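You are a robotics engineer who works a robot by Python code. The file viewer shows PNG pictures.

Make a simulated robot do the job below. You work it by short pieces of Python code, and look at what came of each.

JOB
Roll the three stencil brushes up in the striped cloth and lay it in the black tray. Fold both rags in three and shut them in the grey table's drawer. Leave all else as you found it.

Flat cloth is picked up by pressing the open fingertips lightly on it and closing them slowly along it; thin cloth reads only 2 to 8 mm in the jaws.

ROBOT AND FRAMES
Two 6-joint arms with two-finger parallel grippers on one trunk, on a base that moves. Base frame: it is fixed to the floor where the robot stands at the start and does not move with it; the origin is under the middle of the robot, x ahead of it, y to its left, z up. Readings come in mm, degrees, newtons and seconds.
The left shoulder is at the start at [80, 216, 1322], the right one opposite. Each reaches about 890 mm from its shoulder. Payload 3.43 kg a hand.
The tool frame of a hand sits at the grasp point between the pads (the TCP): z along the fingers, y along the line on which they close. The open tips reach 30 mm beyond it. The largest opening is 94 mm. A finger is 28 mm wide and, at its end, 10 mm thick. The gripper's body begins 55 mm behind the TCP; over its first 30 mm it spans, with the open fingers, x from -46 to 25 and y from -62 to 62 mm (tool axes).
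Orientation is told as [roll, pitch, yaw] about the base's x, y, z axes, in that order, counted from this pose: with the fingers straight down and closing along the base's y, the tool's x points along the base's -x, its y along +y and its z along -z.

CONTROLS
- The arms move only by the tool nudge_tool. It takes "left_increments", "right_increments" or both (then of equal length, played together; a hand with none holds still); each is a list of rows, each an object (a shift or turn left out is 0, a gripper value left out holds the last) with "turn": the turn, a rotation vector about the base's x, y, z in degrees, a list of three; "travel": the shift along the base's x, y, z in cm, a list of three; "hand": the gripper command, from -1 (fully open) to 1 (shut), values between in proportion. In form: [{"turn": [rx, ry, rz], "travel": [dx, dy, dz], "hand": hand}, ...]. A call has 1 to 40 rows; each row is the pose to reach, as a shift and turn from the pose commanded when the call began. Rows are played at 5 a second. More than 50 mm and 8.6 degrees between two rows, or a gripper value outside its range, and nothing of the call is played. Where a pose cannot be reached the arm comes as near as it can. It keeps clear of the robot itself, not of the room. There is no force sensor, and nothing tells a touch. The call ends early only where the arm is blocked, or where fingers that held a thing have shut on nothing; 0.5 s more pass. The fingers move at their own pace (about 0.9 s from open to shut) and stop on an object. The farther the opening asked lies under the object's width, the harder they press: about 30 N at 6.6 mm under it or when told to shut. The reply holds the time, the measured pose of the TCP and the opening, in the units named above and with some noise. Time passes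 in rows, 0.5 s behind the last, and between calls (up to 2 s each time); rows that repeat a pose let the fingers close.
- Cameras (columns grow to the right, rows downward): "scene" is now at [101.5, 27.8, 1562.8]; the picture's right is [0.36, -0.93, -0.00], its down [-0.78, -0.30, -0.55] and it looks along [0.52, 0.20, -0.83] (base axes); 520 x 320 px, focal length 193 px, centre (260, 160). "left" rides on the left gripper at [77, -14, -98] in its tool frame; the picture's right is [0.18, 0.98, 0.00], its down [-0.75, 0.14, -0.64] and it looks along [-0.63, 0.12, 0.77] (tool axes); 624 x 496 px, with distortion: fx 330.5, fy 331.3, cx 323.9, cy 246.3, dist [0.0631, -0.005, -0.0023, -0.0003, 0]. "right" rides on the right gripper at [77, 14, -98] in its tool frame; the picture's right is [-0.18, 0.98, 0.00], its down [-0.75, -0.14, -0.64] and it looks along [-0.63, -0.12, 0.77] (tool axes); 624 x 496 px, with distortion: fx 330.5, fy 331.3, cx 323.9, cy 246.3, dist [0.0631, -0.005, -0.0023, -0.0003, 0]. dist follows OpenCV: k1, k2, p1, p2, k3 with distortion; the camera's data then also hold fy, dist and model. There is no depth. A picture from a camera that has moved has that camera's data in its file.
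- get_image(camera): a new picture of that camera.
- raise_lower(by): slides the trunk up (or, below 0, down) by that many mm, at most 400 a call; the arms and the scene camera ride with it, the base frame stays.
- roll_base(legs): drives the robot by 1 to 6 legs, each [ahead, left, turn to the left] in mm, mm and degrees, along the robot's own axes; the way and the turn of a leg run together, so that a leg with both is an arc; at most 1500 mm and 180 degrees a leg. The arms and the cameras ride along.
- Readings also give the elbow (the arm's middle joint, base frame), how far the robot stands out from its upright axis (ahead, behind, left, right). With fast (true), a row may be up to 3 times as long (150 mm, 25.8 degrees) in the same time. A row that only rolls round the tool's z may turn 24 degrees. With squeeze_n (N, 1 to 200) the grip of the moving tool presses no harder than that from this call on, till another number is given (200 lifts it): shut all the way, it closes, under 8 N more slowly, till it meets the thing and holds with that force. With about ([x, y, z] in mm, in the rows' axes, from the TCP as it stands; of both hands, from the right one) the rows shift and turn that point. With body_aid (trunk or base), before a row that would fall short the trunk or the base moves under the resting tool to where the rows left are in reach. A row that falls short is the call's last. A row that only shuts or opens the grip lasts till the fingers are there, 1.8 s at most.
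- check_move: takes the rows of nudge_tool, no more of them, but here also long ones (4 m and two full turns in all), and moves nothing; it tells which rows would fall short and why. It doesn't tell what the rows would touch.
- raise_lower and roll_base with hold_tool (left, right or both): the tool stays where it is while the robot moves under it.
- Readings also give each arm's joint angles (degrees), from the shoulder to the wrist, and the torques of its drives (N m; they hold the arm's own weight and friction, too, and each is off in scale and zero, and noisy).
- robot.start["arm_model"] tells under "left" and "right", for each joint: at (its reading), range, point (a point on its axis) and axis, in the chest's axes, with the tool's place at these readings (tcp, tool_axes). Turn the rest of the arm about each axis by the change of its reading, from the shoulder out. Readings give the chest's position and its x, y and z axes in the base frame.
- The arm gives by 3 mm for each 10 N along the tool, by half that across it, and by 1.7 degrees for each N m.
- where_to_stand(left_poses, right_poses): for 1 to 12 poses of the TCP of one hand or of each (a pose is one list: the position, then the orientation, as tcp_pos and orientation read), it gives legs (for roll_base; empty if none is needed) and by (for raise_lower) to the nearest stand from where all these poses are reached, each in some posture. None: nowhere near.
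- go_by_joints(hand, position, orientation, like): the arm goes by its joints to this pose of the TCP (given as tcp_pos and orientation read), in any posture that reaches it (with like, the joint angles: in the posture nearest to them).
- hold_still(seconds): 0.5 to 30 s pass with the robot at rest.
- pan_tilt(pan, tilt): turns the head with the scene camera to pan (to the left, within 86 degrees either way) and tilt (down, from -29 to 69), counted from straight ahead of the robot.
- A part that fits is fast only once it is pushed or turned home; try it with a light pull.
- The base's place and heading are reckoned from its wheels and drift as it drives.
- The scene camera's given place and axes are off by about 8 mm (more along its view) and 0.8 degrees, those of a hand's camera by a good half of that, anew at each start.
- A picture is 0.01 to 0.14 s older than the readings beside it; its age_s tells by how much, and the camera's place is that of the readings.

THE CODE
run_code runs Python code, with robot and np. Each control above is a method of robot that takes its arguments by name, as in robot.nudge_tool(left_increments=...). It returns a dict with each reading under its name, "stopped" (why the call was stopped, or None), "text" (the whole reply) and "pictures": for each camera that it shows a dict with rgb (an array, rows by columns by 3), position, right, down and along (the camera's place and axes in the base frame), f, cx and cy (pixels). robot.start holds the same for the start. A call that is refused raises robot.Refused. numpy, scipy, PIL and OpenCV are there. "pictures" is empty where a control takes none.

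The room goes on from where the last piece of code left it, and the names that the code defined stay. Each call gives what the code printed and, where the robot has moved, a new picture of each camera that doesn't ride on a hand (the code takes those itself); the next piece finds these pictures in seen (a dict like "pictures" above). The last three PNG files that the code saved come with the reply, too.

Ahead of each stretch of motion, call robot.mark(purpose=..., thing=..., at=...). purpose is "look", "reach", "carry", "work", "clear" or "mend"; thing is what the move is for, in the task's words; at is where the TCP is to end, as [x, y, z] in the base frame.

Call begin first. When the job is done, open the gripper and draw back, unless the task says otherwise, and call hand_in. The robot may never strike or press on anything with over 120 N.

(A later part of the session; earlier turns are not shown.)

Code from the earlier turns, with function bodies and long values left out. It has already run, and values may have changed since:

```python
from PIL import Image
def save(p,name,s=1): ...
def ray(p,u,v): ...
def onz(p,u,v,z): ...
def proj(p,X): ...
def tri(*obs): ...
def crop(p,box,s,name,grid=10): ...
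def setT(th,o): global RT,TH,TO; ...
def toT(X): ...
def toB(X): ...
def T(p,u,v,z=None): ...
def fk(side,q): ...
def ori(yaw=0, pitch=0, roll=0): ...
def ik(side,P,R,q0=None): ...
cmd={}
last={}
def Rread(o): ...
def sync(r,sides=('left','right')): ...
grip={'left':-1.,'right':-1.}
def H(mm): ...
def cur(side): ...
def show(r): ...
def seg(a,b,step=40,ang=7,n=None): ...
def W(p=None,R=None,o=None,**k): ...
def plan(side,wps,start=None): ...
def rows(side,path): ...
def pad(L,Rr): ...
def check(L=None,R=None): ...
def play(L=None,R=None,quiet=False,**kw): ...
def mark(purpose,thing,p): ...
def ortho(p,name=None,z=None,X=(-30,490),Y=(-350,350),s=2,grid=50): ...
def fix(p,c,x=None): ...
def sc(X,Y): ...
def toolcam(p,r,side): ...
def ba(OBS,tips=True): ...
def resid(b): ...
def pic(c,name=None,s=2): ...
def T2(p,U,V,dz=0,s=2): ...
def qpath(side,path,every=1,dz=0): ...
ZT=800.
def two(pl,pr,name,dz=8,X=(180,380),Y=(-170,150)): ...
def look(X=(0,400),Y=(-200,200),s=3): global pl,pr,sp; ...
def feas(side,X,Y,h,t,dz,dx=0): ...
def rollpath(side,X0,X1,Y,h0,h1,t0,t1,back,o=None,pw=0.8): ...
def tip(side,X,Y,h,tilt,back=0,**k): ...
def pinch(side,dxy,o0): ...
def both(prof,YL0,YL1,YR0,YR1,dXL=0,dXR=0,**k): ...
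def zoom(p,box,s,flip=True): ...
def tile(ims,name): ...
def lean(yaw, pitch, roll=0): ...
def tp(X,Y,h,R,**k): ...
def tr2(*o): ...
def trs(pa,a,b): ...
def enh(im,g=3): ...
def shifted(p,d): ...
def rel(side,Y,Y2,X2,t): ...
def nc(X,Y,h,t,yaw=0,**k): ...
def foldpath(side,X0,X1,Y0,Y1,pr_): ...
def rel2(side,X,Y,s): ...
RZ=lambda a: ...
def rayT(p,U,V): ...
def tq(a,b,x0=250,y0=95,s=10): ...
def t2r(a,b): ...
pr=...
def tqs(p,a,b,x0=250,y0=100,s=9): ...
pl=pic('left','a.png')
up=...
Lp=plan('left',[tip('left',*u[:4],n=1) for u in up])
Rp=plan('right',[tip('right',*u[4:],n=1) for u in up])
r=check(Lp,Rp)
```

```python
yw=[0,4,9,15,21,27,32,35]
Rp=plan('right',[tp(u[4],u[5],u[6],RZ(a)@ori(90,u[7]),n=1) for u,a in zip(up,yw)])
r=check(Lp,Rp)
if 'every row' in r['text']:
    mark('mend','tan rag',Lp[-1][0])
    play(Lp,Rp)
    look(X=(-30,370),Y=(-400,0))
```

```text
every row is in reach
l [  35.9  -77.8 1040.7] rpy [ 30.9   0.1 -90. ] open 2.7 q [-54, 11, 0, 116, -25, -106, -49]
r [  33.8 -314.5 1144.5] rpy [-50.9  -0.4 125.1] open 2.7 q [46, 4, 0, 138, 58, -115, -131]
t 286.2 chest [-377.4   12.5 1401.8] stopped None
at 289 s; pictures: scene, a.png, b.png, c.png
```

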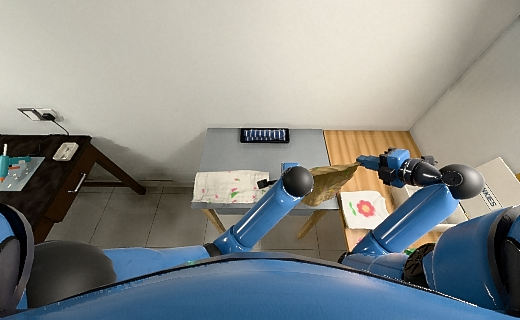

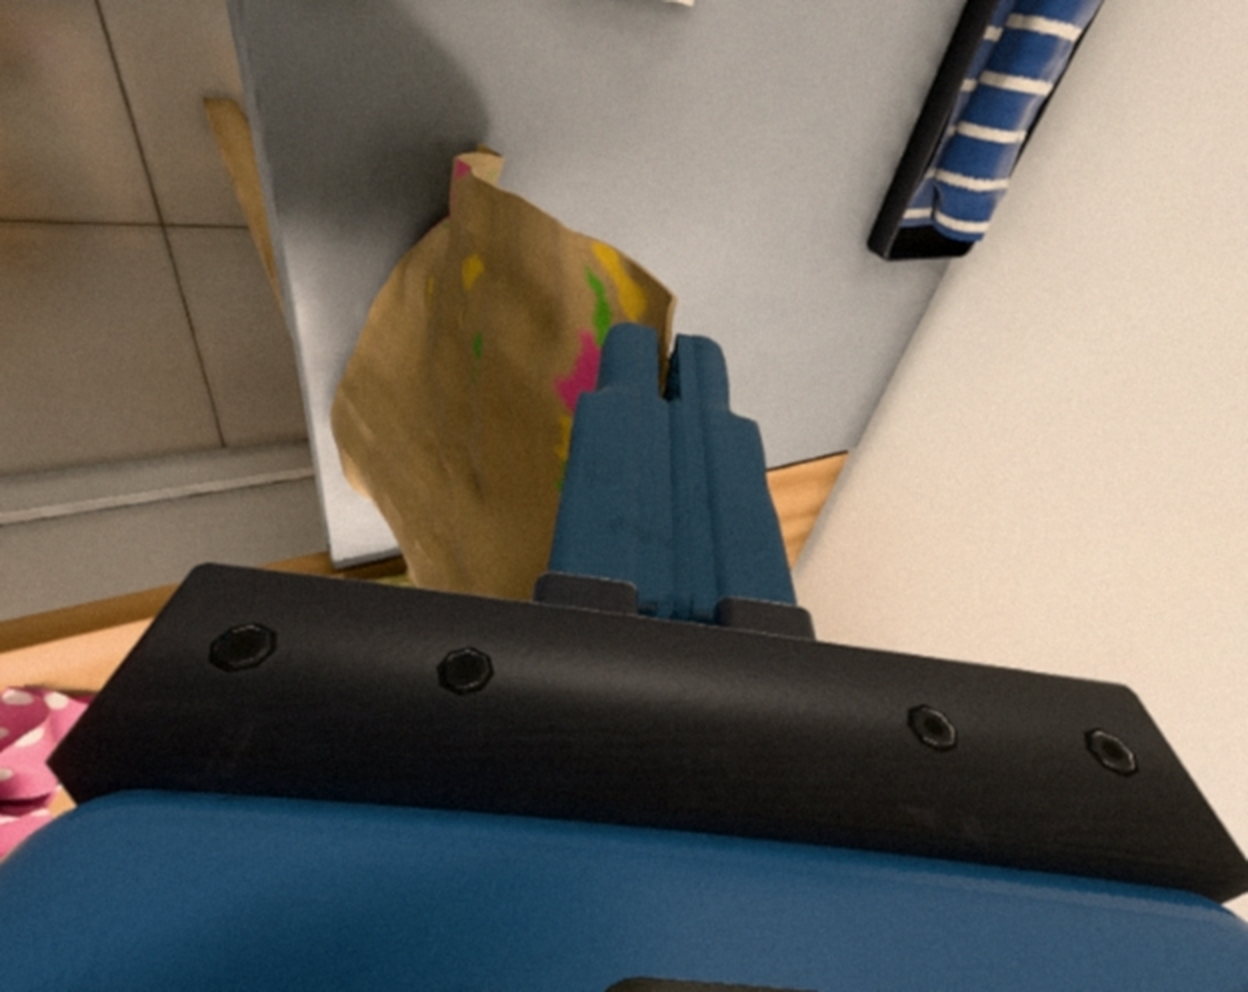

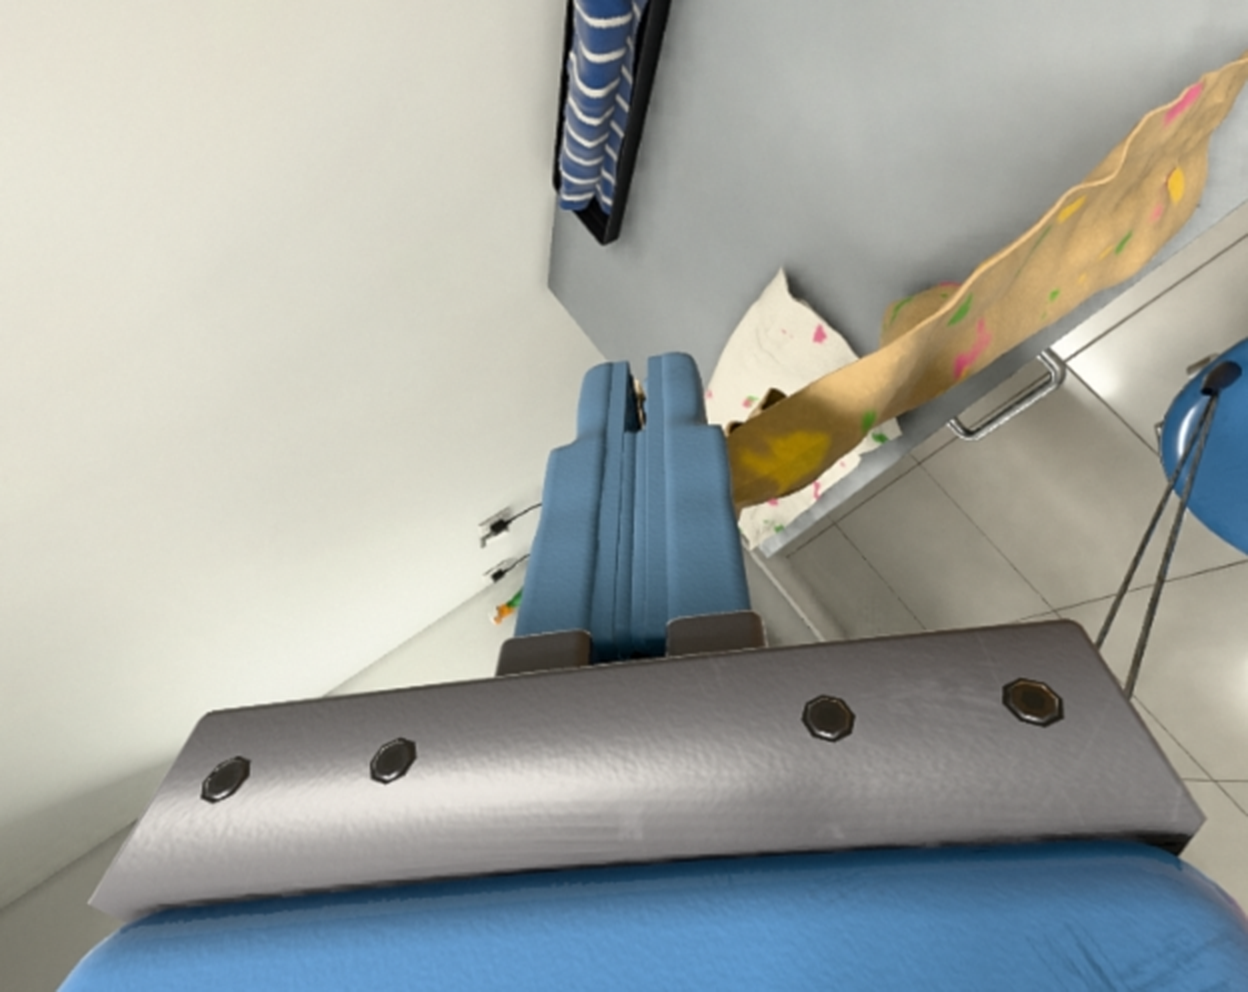

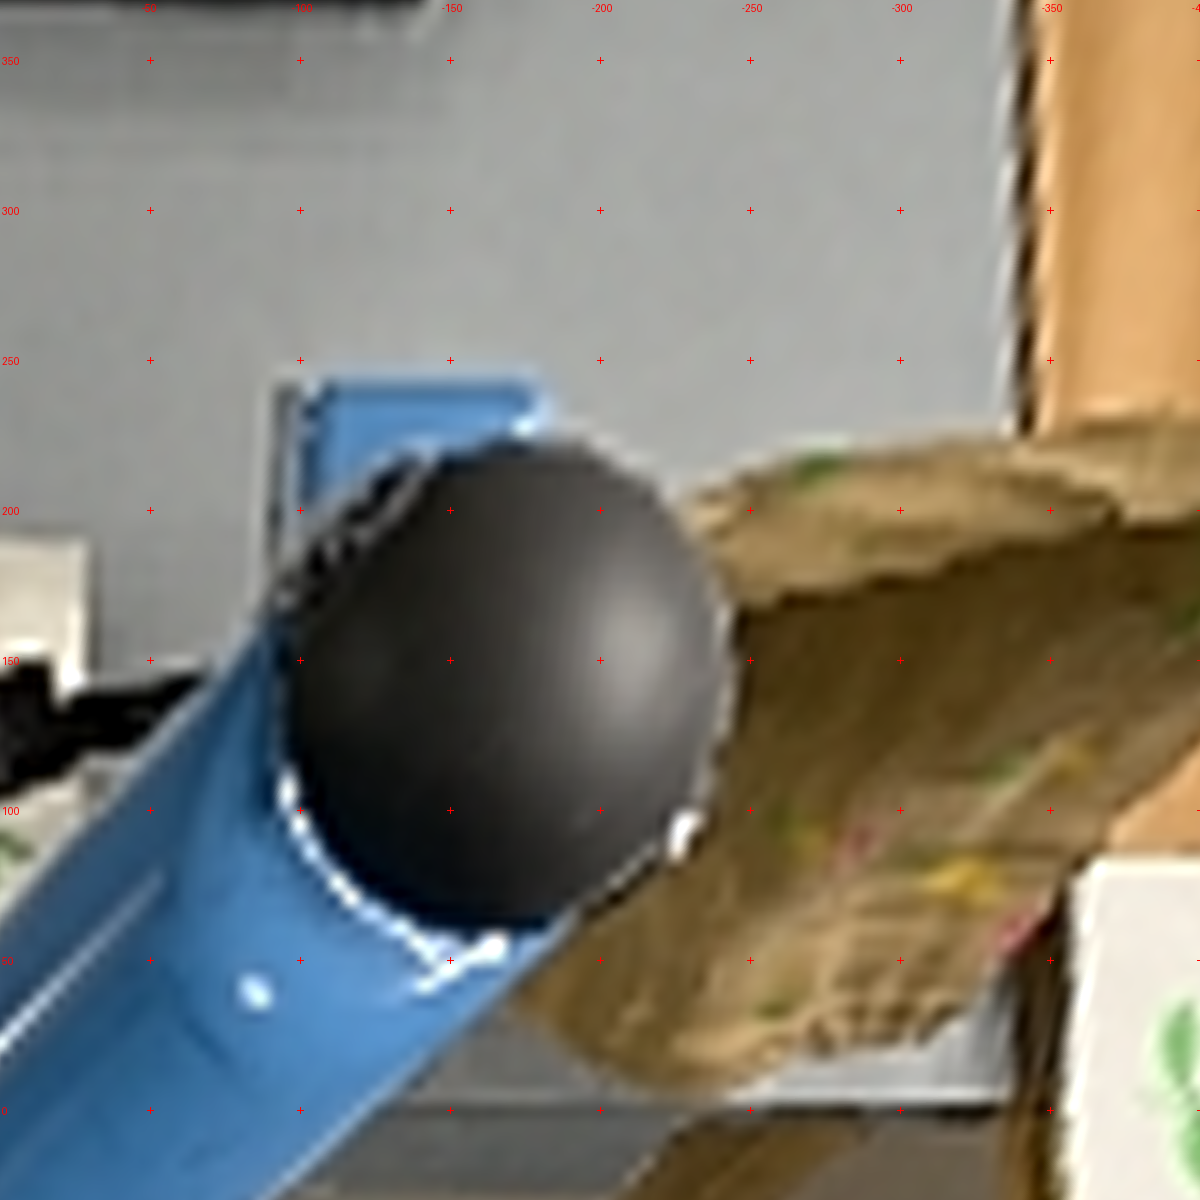

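```python
print(tr2((pl,462,168),(pr,950,287)))
for h in (2,15,30,50): print(h,T2(pl,483,148,h),T2(pl,503,157,h),T2(pr,881,335,h),T2(pr,950,287,h))
Image.fromarray(pl['rgb'][50:200,170:350]).resize((1080,900),Image.BICUBIC).save('a.png')
Image.fromarray(pr['rgb'][10:230,400:624]).resize((1120,1100),Image.BICUBIC).save('b.png')
```

```text
(array([  82.2, -106.4,  783.4]), [5.3, 5.3])
2 [ 90.9 -91.7 802. ] [100.3 -94.8 802. ] [ 87.1 -55.3 802. ] [  74.  -123.2  802. ]
15 [ 86.  -88.1 815. ] [ 95. -91. 815.] [ 84.6 -67.9 815. ] [  72.  -133.5  815. ]
30 [ 80.5 -83.9 830. ] [ 89.  -86.7 830. ] [ 81.8 -82.4 830. ] [  69.6 -145.3  830. ]
50 [ 73.  -78.3 850. ] [ 81.  -80.9 850. ] [  78.  -101.6  850. ] [  66.5 -161.1  850. ]
at 289 s; pictures: a.png, b.png
```

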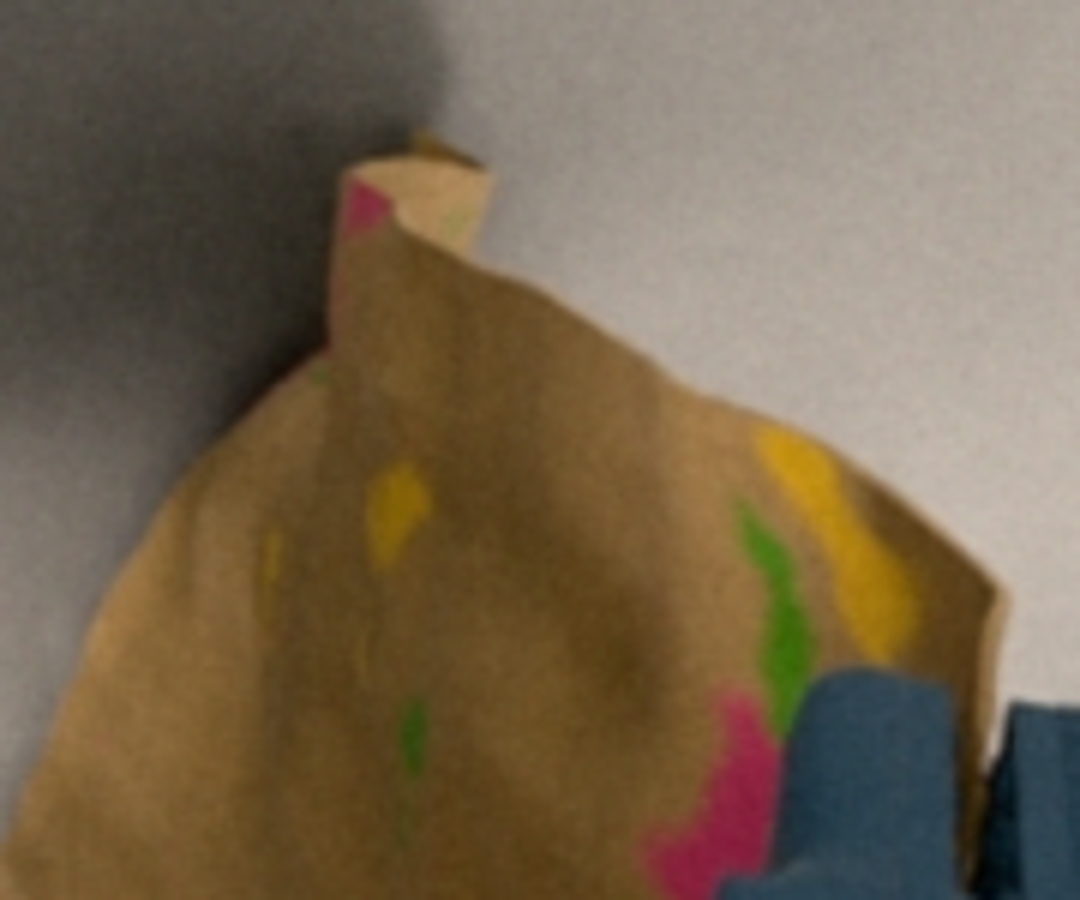

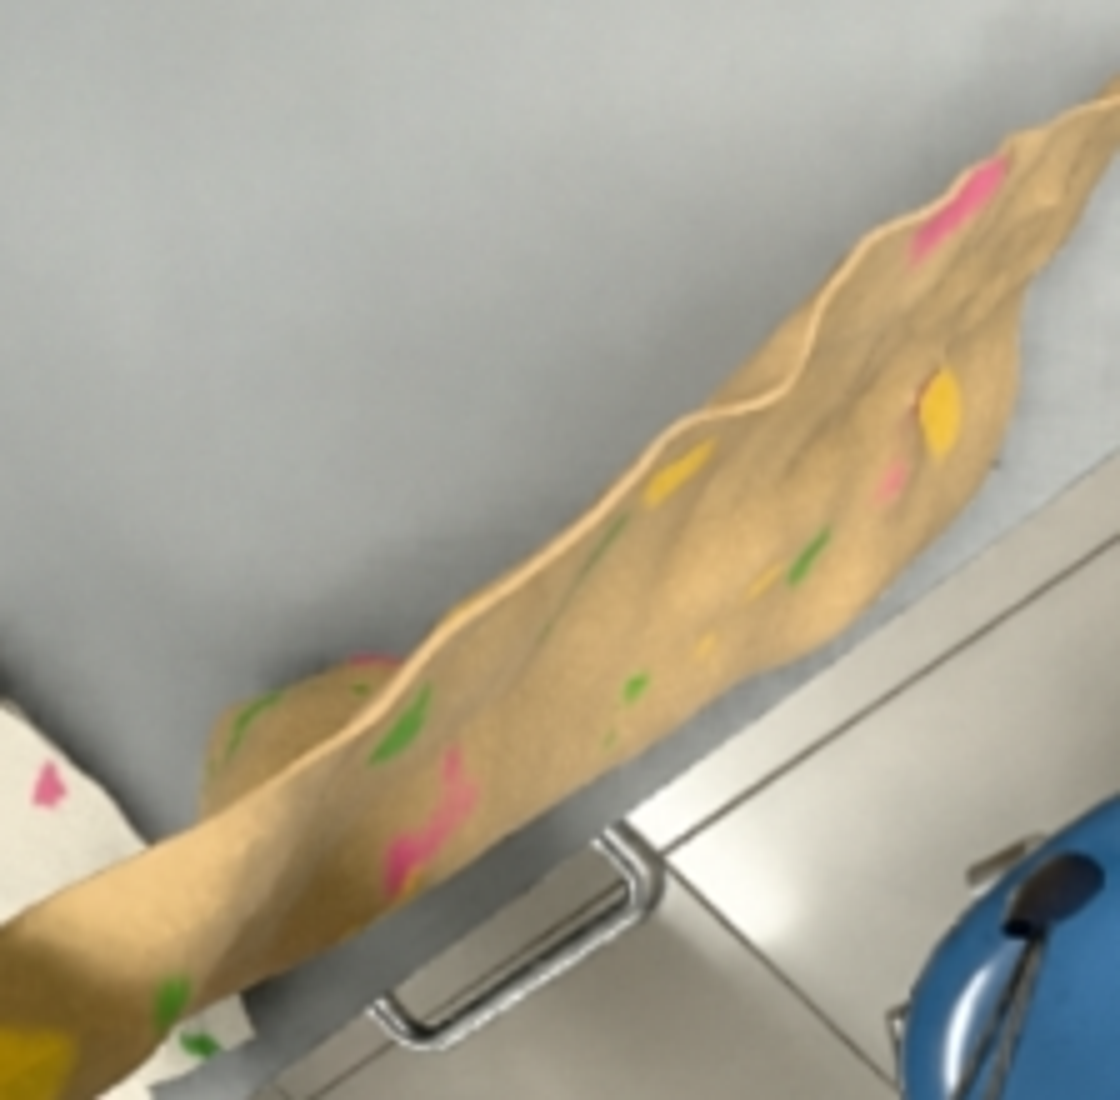

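```python
lp=[(58,200),(80,184),(108,162),(138,134),(168,102)]
yw=[30,24,17,10,4]
Lp=plan('left',[tip('left',X,-76,h,-31,n=1) for X,h in lp])
Rp=plan('right',[tp(52+(X-52)*(1+.1*i),-303,h+112-[0,2,6,14,26][i],RZ(yw[i])@ori(90,-50+2.5*i),n=1) for i,(X,h) in enumerate(lp)])
r=check(Lp,Rp)
if 'every row' in r['text']:
    mark('work','tan rag',Lp[-1][0])
    play(Lp,Rp)
    look(X=(-30,370),Y=(-400,0))
```

```text
every row is in reach
Traceback (most recent call last):
  File "code124", line 8, in <module>
    play(Lp,Rp)
    ~~~~^^^^^^^
  File "code4", line 50, in play
    r=robot.nudge_tool(**k)
Refused: row 4 steps farther than a row can; nothing moved
at 290 s; pictures: scene
```

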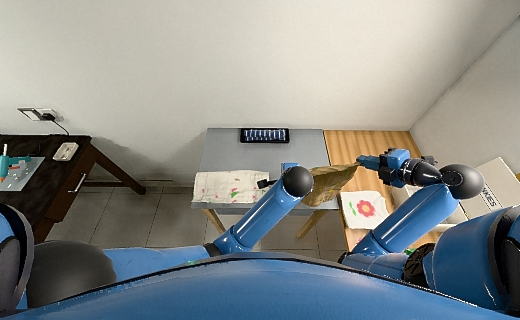

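```python
nn=[1,1,1,2,2]
Lp=plan('left',[tip('left',X,-76,h,-31,n=n_) for (X,h),n_ in zip(lp,nn)])
Rp=plan('right',[tp(52+(X-52)*(1+.1*i),-303,h+112-[0,2,6,14,26][i],RZ(yw[i])@ori(90,-50+2.5*i),n=nn[i]) for i,(X,h) in enumerate(lp)])
mark('work','tan rag',Lp[-1][0])
play(Lp,Rp)
look(X=(-30,370),Y=(-400,0))
```

```text
l [152.  -75.7 928.6] rpy [ 30.9   0.2 -90.1] open 2.7 q [-42, 17, 0, 86, -20, -80, -49]
r [ 195.8 -303.7 1012. ] rpy [-39.7  -0.3  94. ] open 2.7 q [17, 7, 0, 112, 14, -82, -108]
t 291.7 chest [-377.6   12.8 1401.8] stopped None
at 292 s; pictures: scene, a.png, b.png, c.png
```

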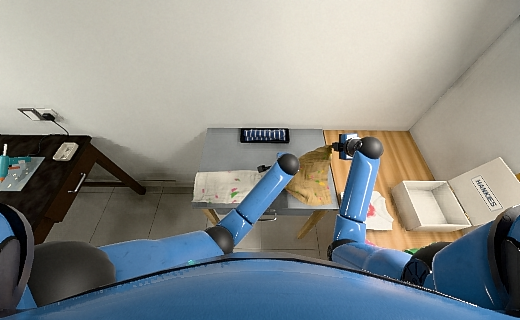

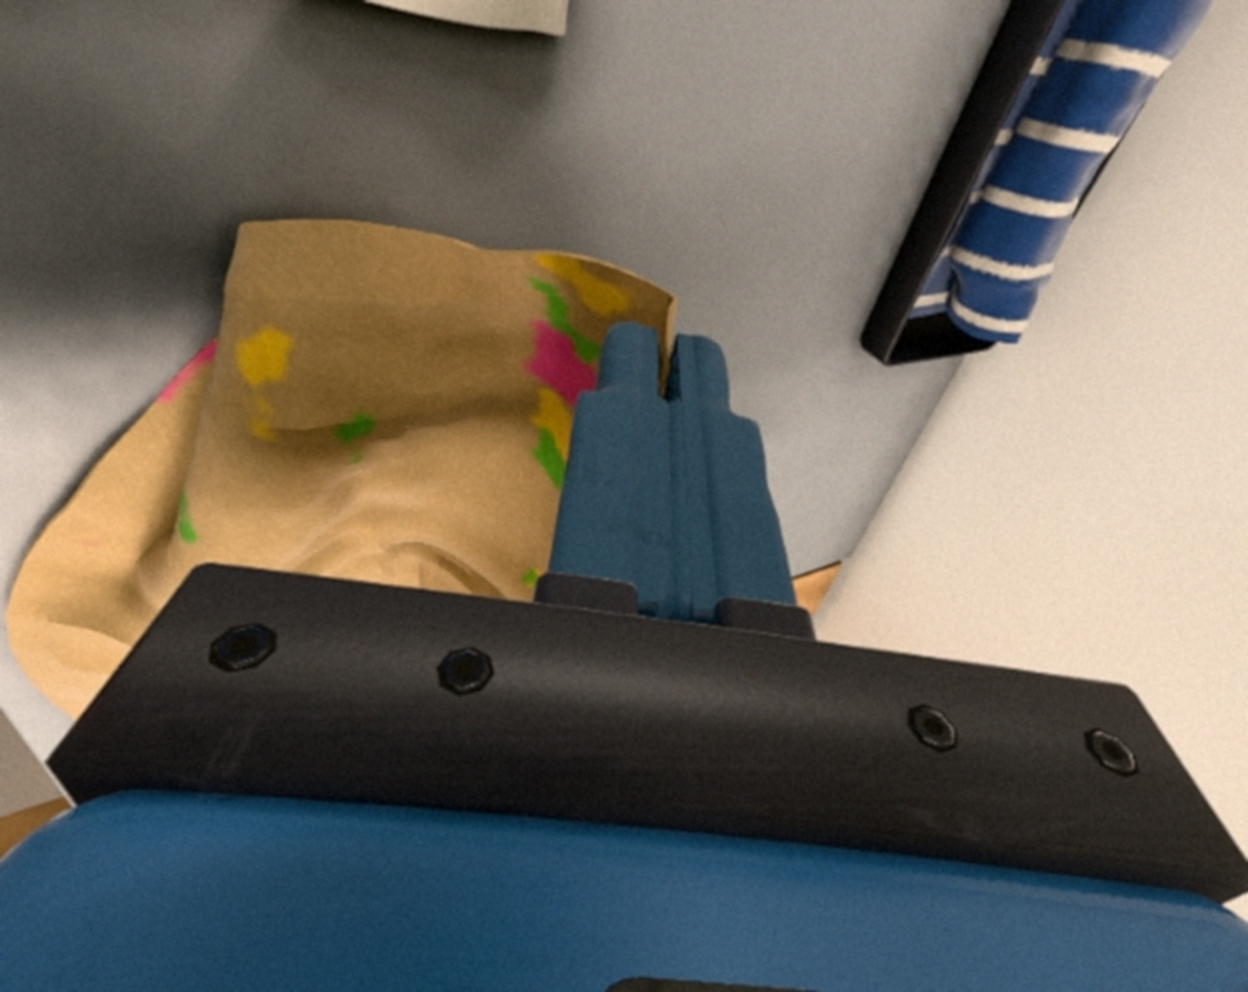

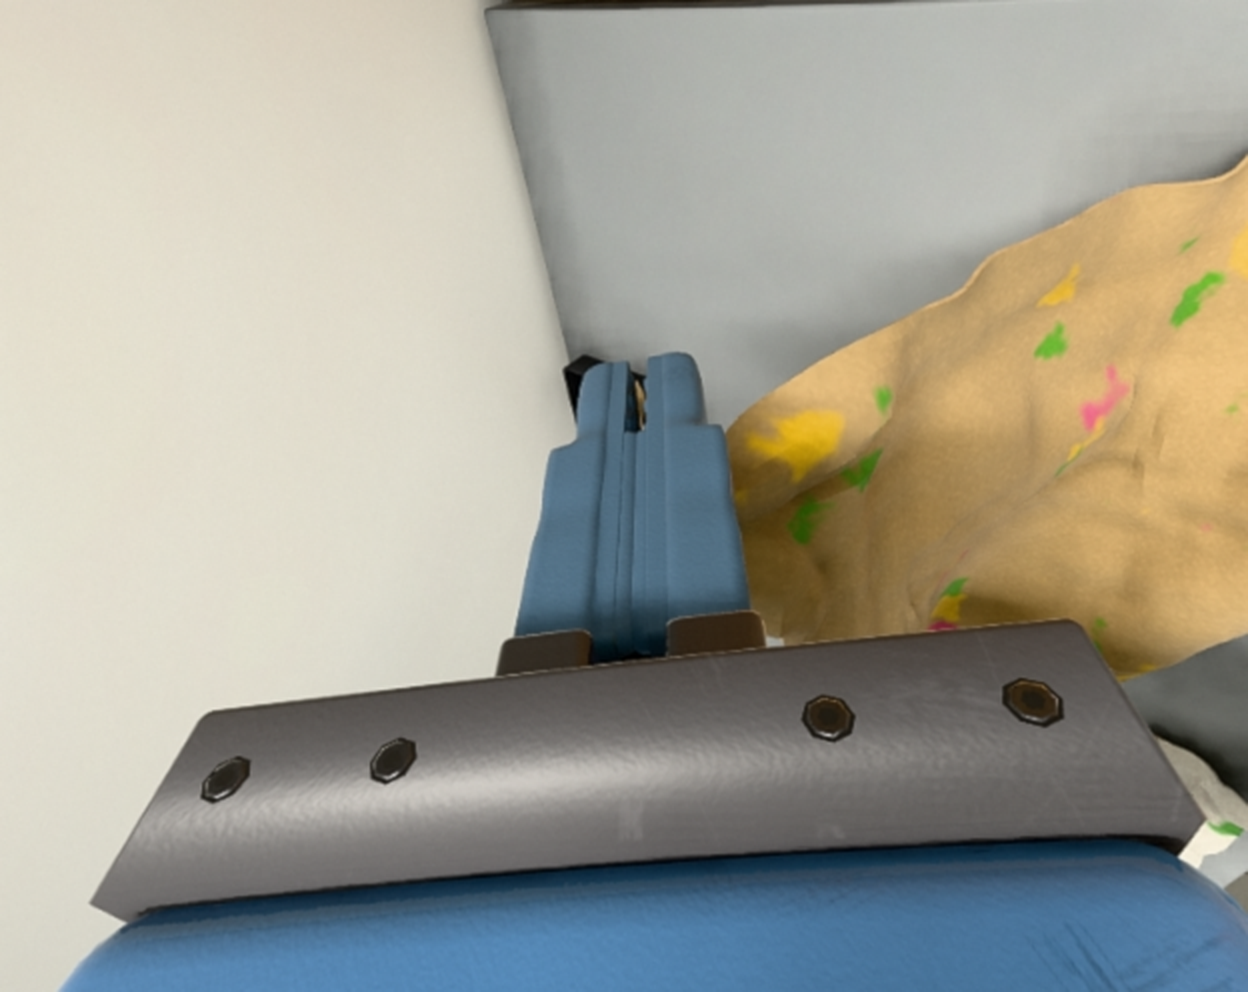

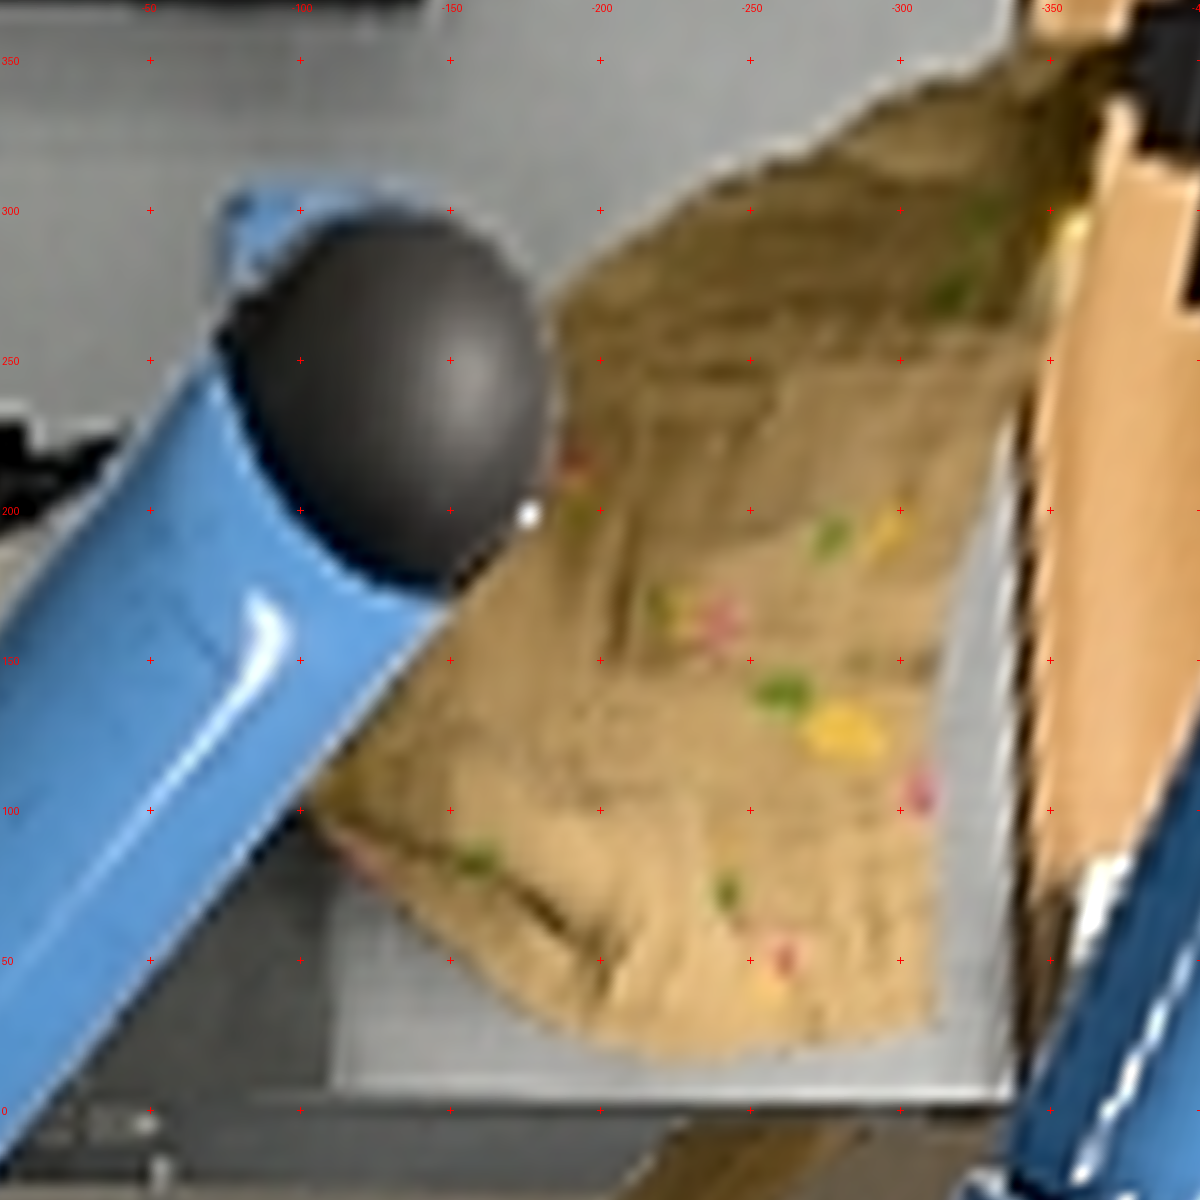

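```python
import inspect
print(cmd,grip)
look(X=(-100,350),Y=(-400,100),s=2)
```

```text
{'left': [array([910.7, -11.4, 927.7]), array([[-0.4,  0.8,  0.5],
       [ 0.9,  0.3,  0.2],
       [-0. ,  0.5, -0.9]])], 'right': [array([1039.2, -204.9, 1011. ]), array([[ 0.5, -0.7,  0.6],
       [-0.9, -0.3,  0.3],
       [-0. , -0.6, -0.8]])]} {'left': 1.0, 'right': 1.0}
at 292 s; pictures: a.png, b.png, c.png
```

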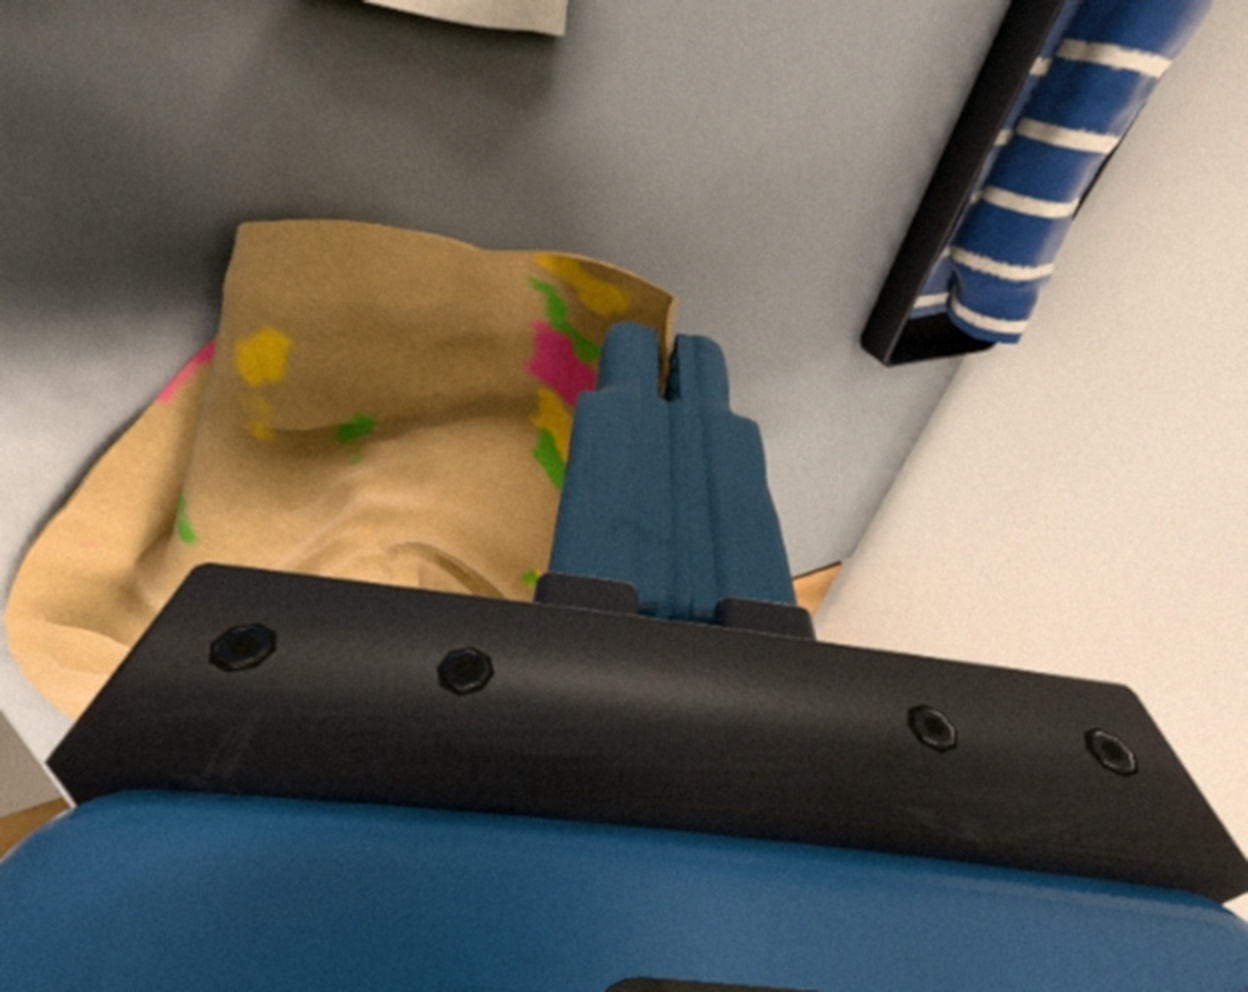

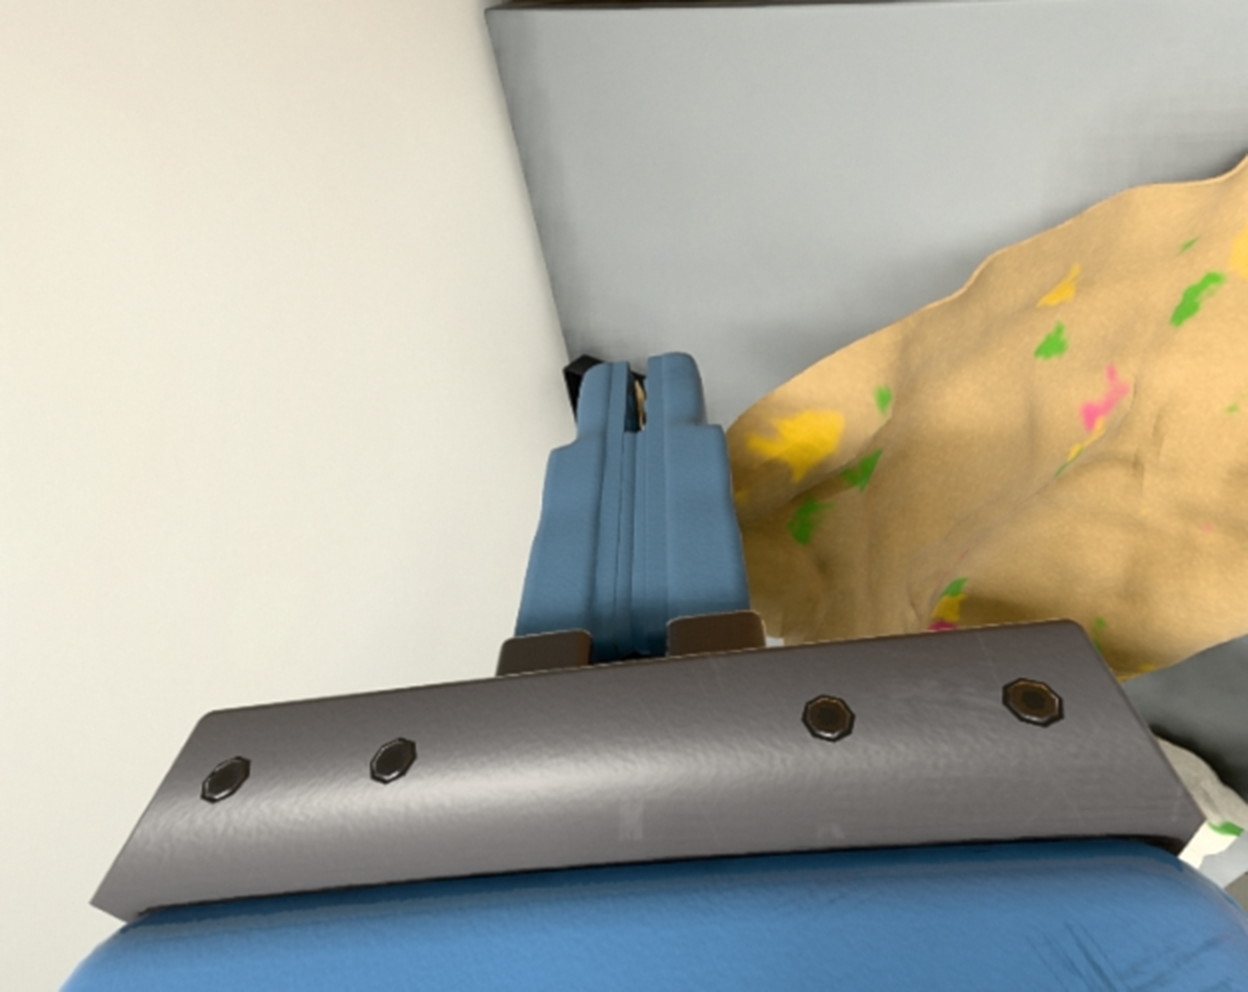

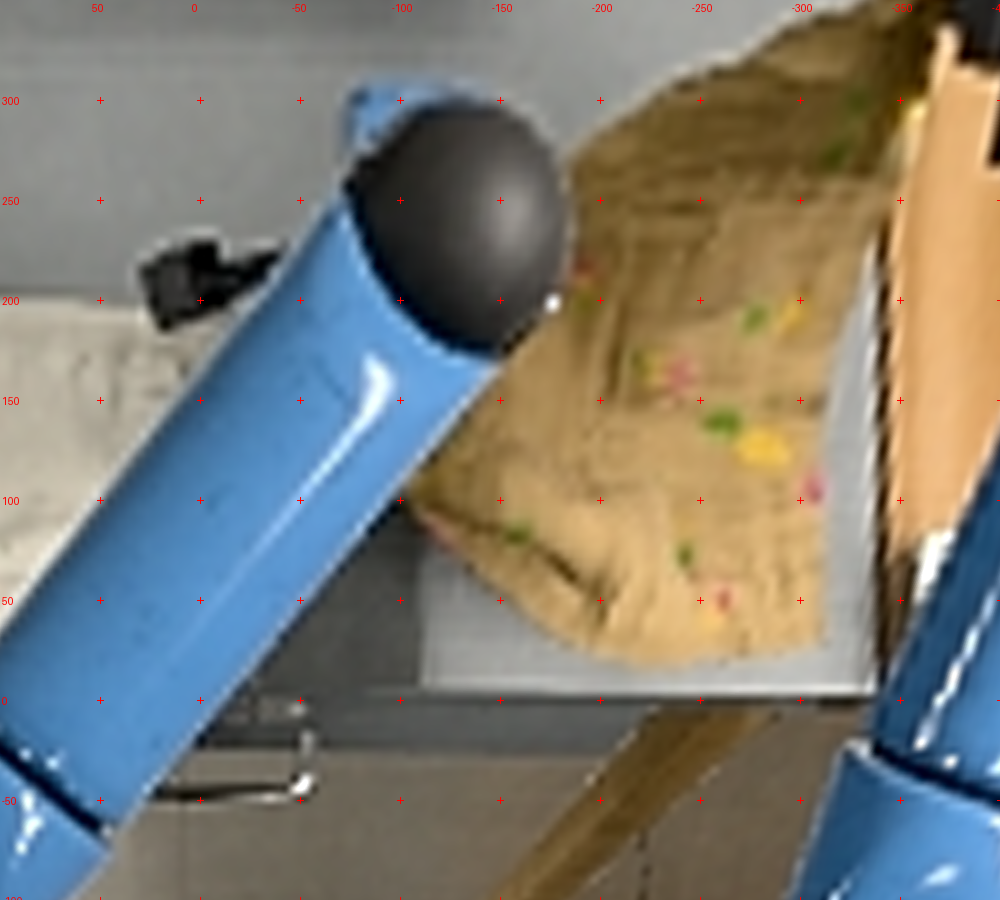

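```python
print(last['text'])
L=plan('left',[tp(100,-76,205,ori(-90,-28),n=5)])
R=plan('right',[tp(100,-299,315,RZ(20)@ori(90,-45),n=5)])
r=check(L,R)
```

```text
clock: 291.7
left_tcp_pos: [910.1, -11.3, 928.6]
left_orientation: [30.9, 0.2, -67.1]
left_opening: 2.7
left_joint angles: [-41.8, 17.4, 0.0, 86.0, -20.3, -80.0, -49.3]
left_joint torques: [-0.41, 13.15, 0.0, 8.73, -0.52, 0.32, -0.02]
left_elbow: [513.0, 48.0, 1067.0]
right_tcp_pos: [1039.5, -204.1, 1012.0]
right_orientation: [-39.7, -0.3, 117.0]
right_opening: 2.7
right_joint angles: [17.4, 7.3, 0.0, 111.8, 13.6, -81.8, -108.3]
right_joint torques: [-0.93, 12.15, 0.21, 7.94, 0.3, 0.75, 0.15]
right_elbow: [630.0, -294.0, 1047.0]
left joints allow a turn about the tool's z of: [120.0, -220.0]
right joints allow a turn about the tool's z of: [280.0, -60.0]
trunk travel left (down, up): [-733.0, 107.0]
robot x, y, heading: [389.5, -135.1, 23.2]
stands out: [600.0, 390.0, 370.0, 430.0]
chest position: [388.0, -136.8, 1401.8]
chest axes: [[0.9182, 0.3961, 0.0005], [-0.3961, 0.9182, 0.0], [-0.0004, -0.0001, 1.0]]
head pan, tilt: [-0.1, 57.9]
every row is in reach
at 292 s; pictures: scene
```

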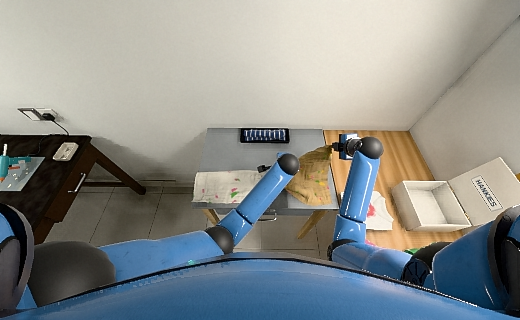

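```python
L=plan('left',[tp(100,-76,208,ori(-90,-28),n=6)])
R=plan('right',[tp(100,-299,320,RZ(20)@ori(90,-45),n=6)])
mark('mend','tan rag',L[-1][0])
r=play(L,R)
look(X=(-100,350),Y=(-400,100),s=2)
```

```text
l [  86.2  -75.7 1034.7] rpy [ 28.    0.  -90.2] open 2.7 q [-47, 16, 0, 109, -20, -104, -52]
r [  80.7 -305.6 1141.3] rpy [-44.7  -0.1 110.1] open 2.7 q [33, 6, 0, 140, 37, -110, -118]
t 293.9 chest [-376.4   12.6 1401.8] stopped None
at 295 s; pictures: scene, a.png, b.png, c.png
```

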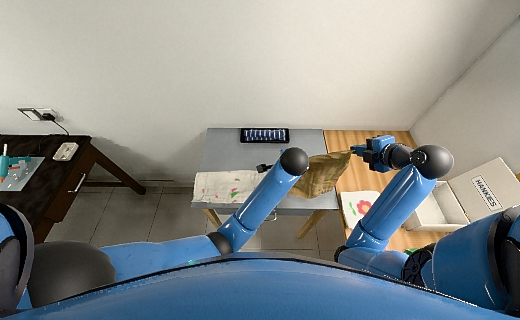

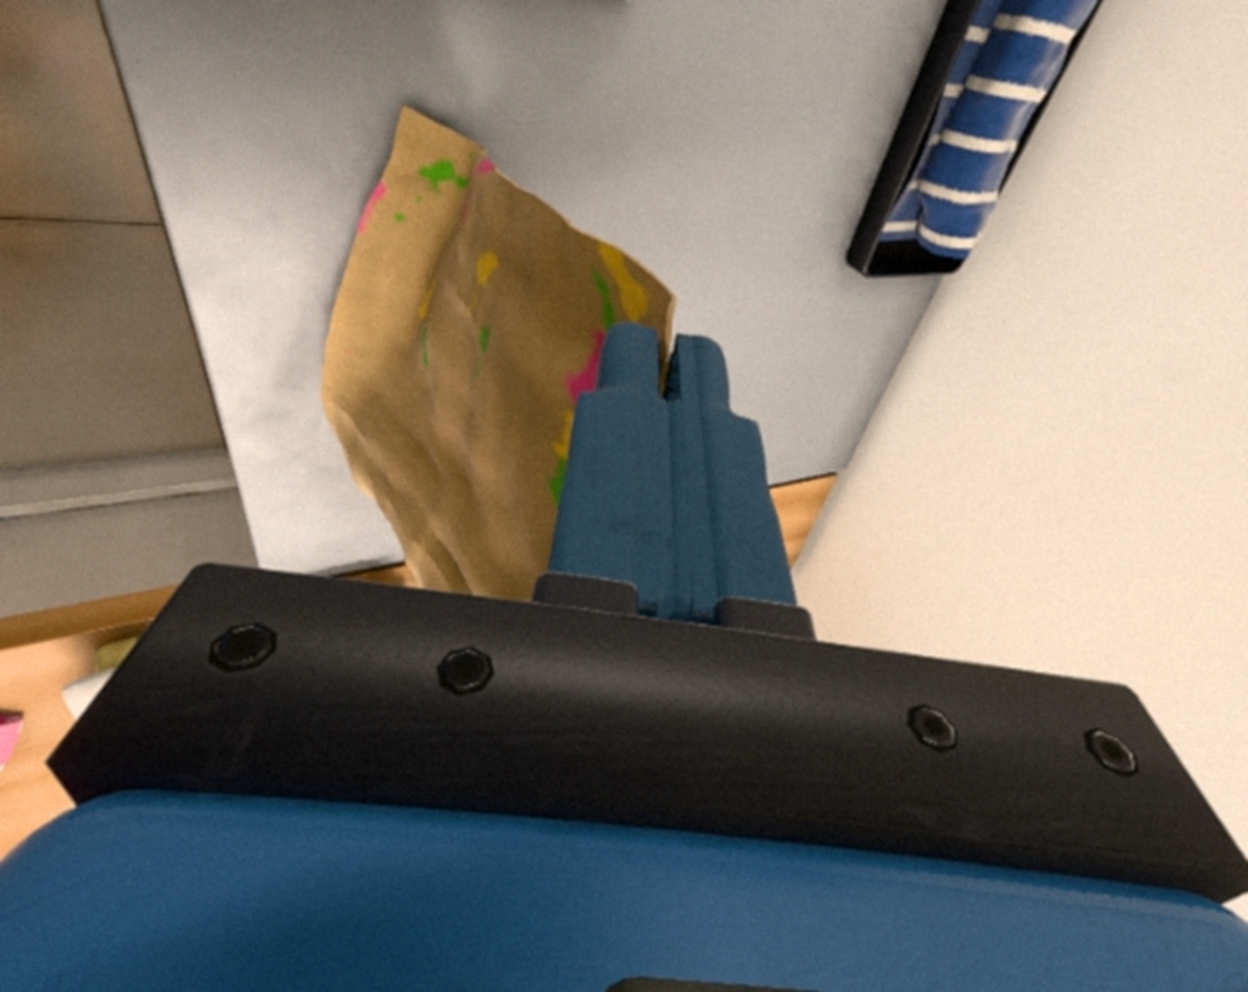

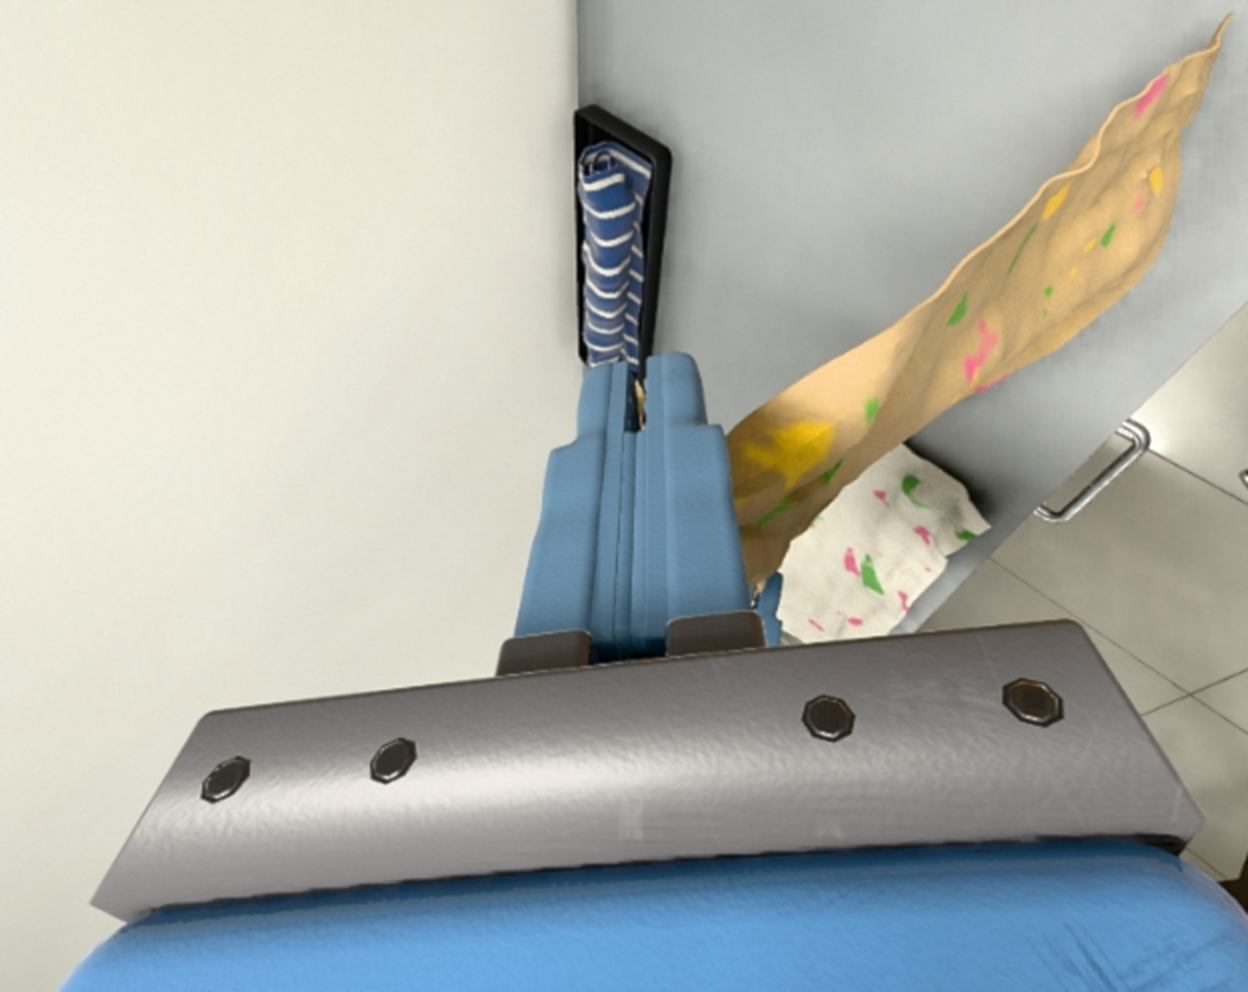

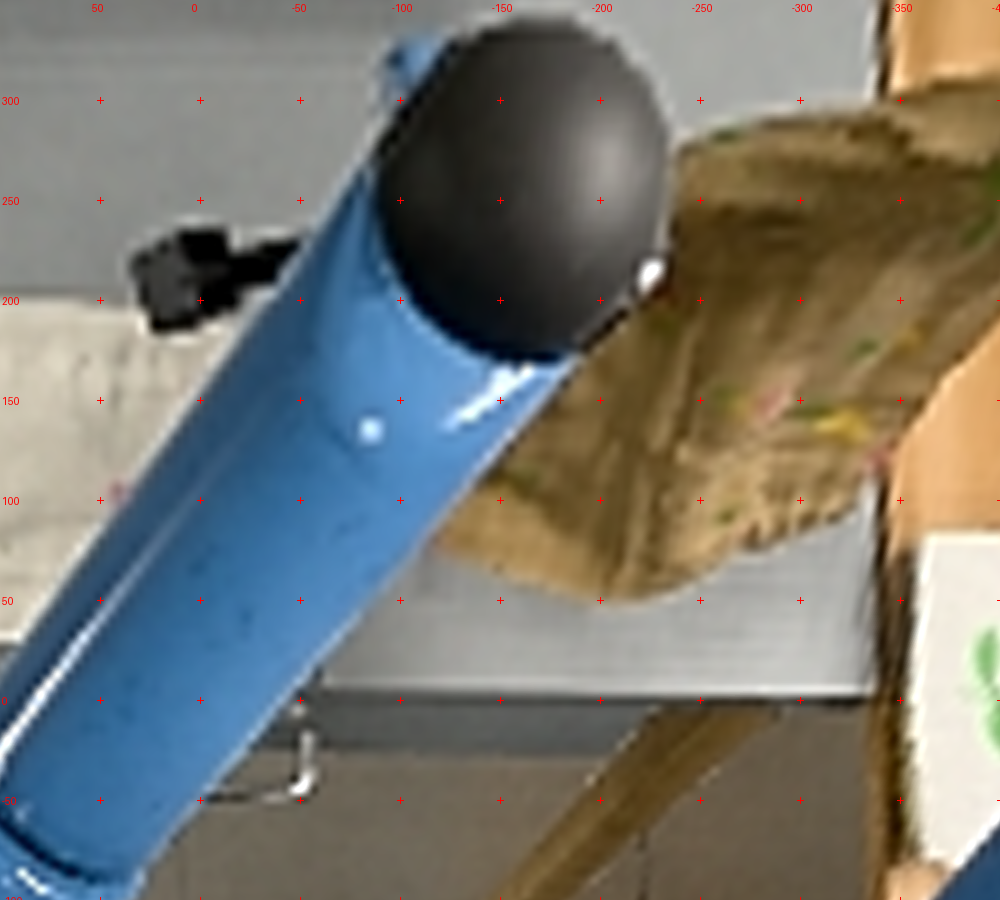

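```python
for dz in (0,10,20,30):
    a=T2(pl,404,107,dz);b=T2(pr,1232,14,dz);m=T2(pl,323,385,dz)
    print(dz,a,np.linalg.norm(a-[100,-76,1008]),b,np.linalg.norm(b-[100,-299,1120]),m,np.linalg.norm(a-b))
ortho(pl,'a.png',X=(-50,250),Y=(-350,0),s=3)
```

```text
0 [ 94.9 -76.7 800. ] 208.06260318453187 [  84.1 -308.1  800. ] 320.52171366513886 [  50.3 -200.9  800. ] 231.64495392191128
10 [ 92.8 -74.3 810. ] 198.1385128417327 [  82.9 -310.7  810. ] 310.68873681918524 [  49.6 -194.6  810. ] 236.5672835928766
20 [ 90.6 -71.9 820. ] 188.2775734896525 [  81.7 -313.2  820. ] 300.8936438652893 [  48.9 -188.2  820. ] 241.49514287603148
30 [ 88.5 -69.5 830. ] 178.49025202508403 [  80.5 -315.8  830. ] 291.1402585138801 [  48.2 -181.8  830. ] 246.42820004230737
at 295 s; pictures: a.png
```

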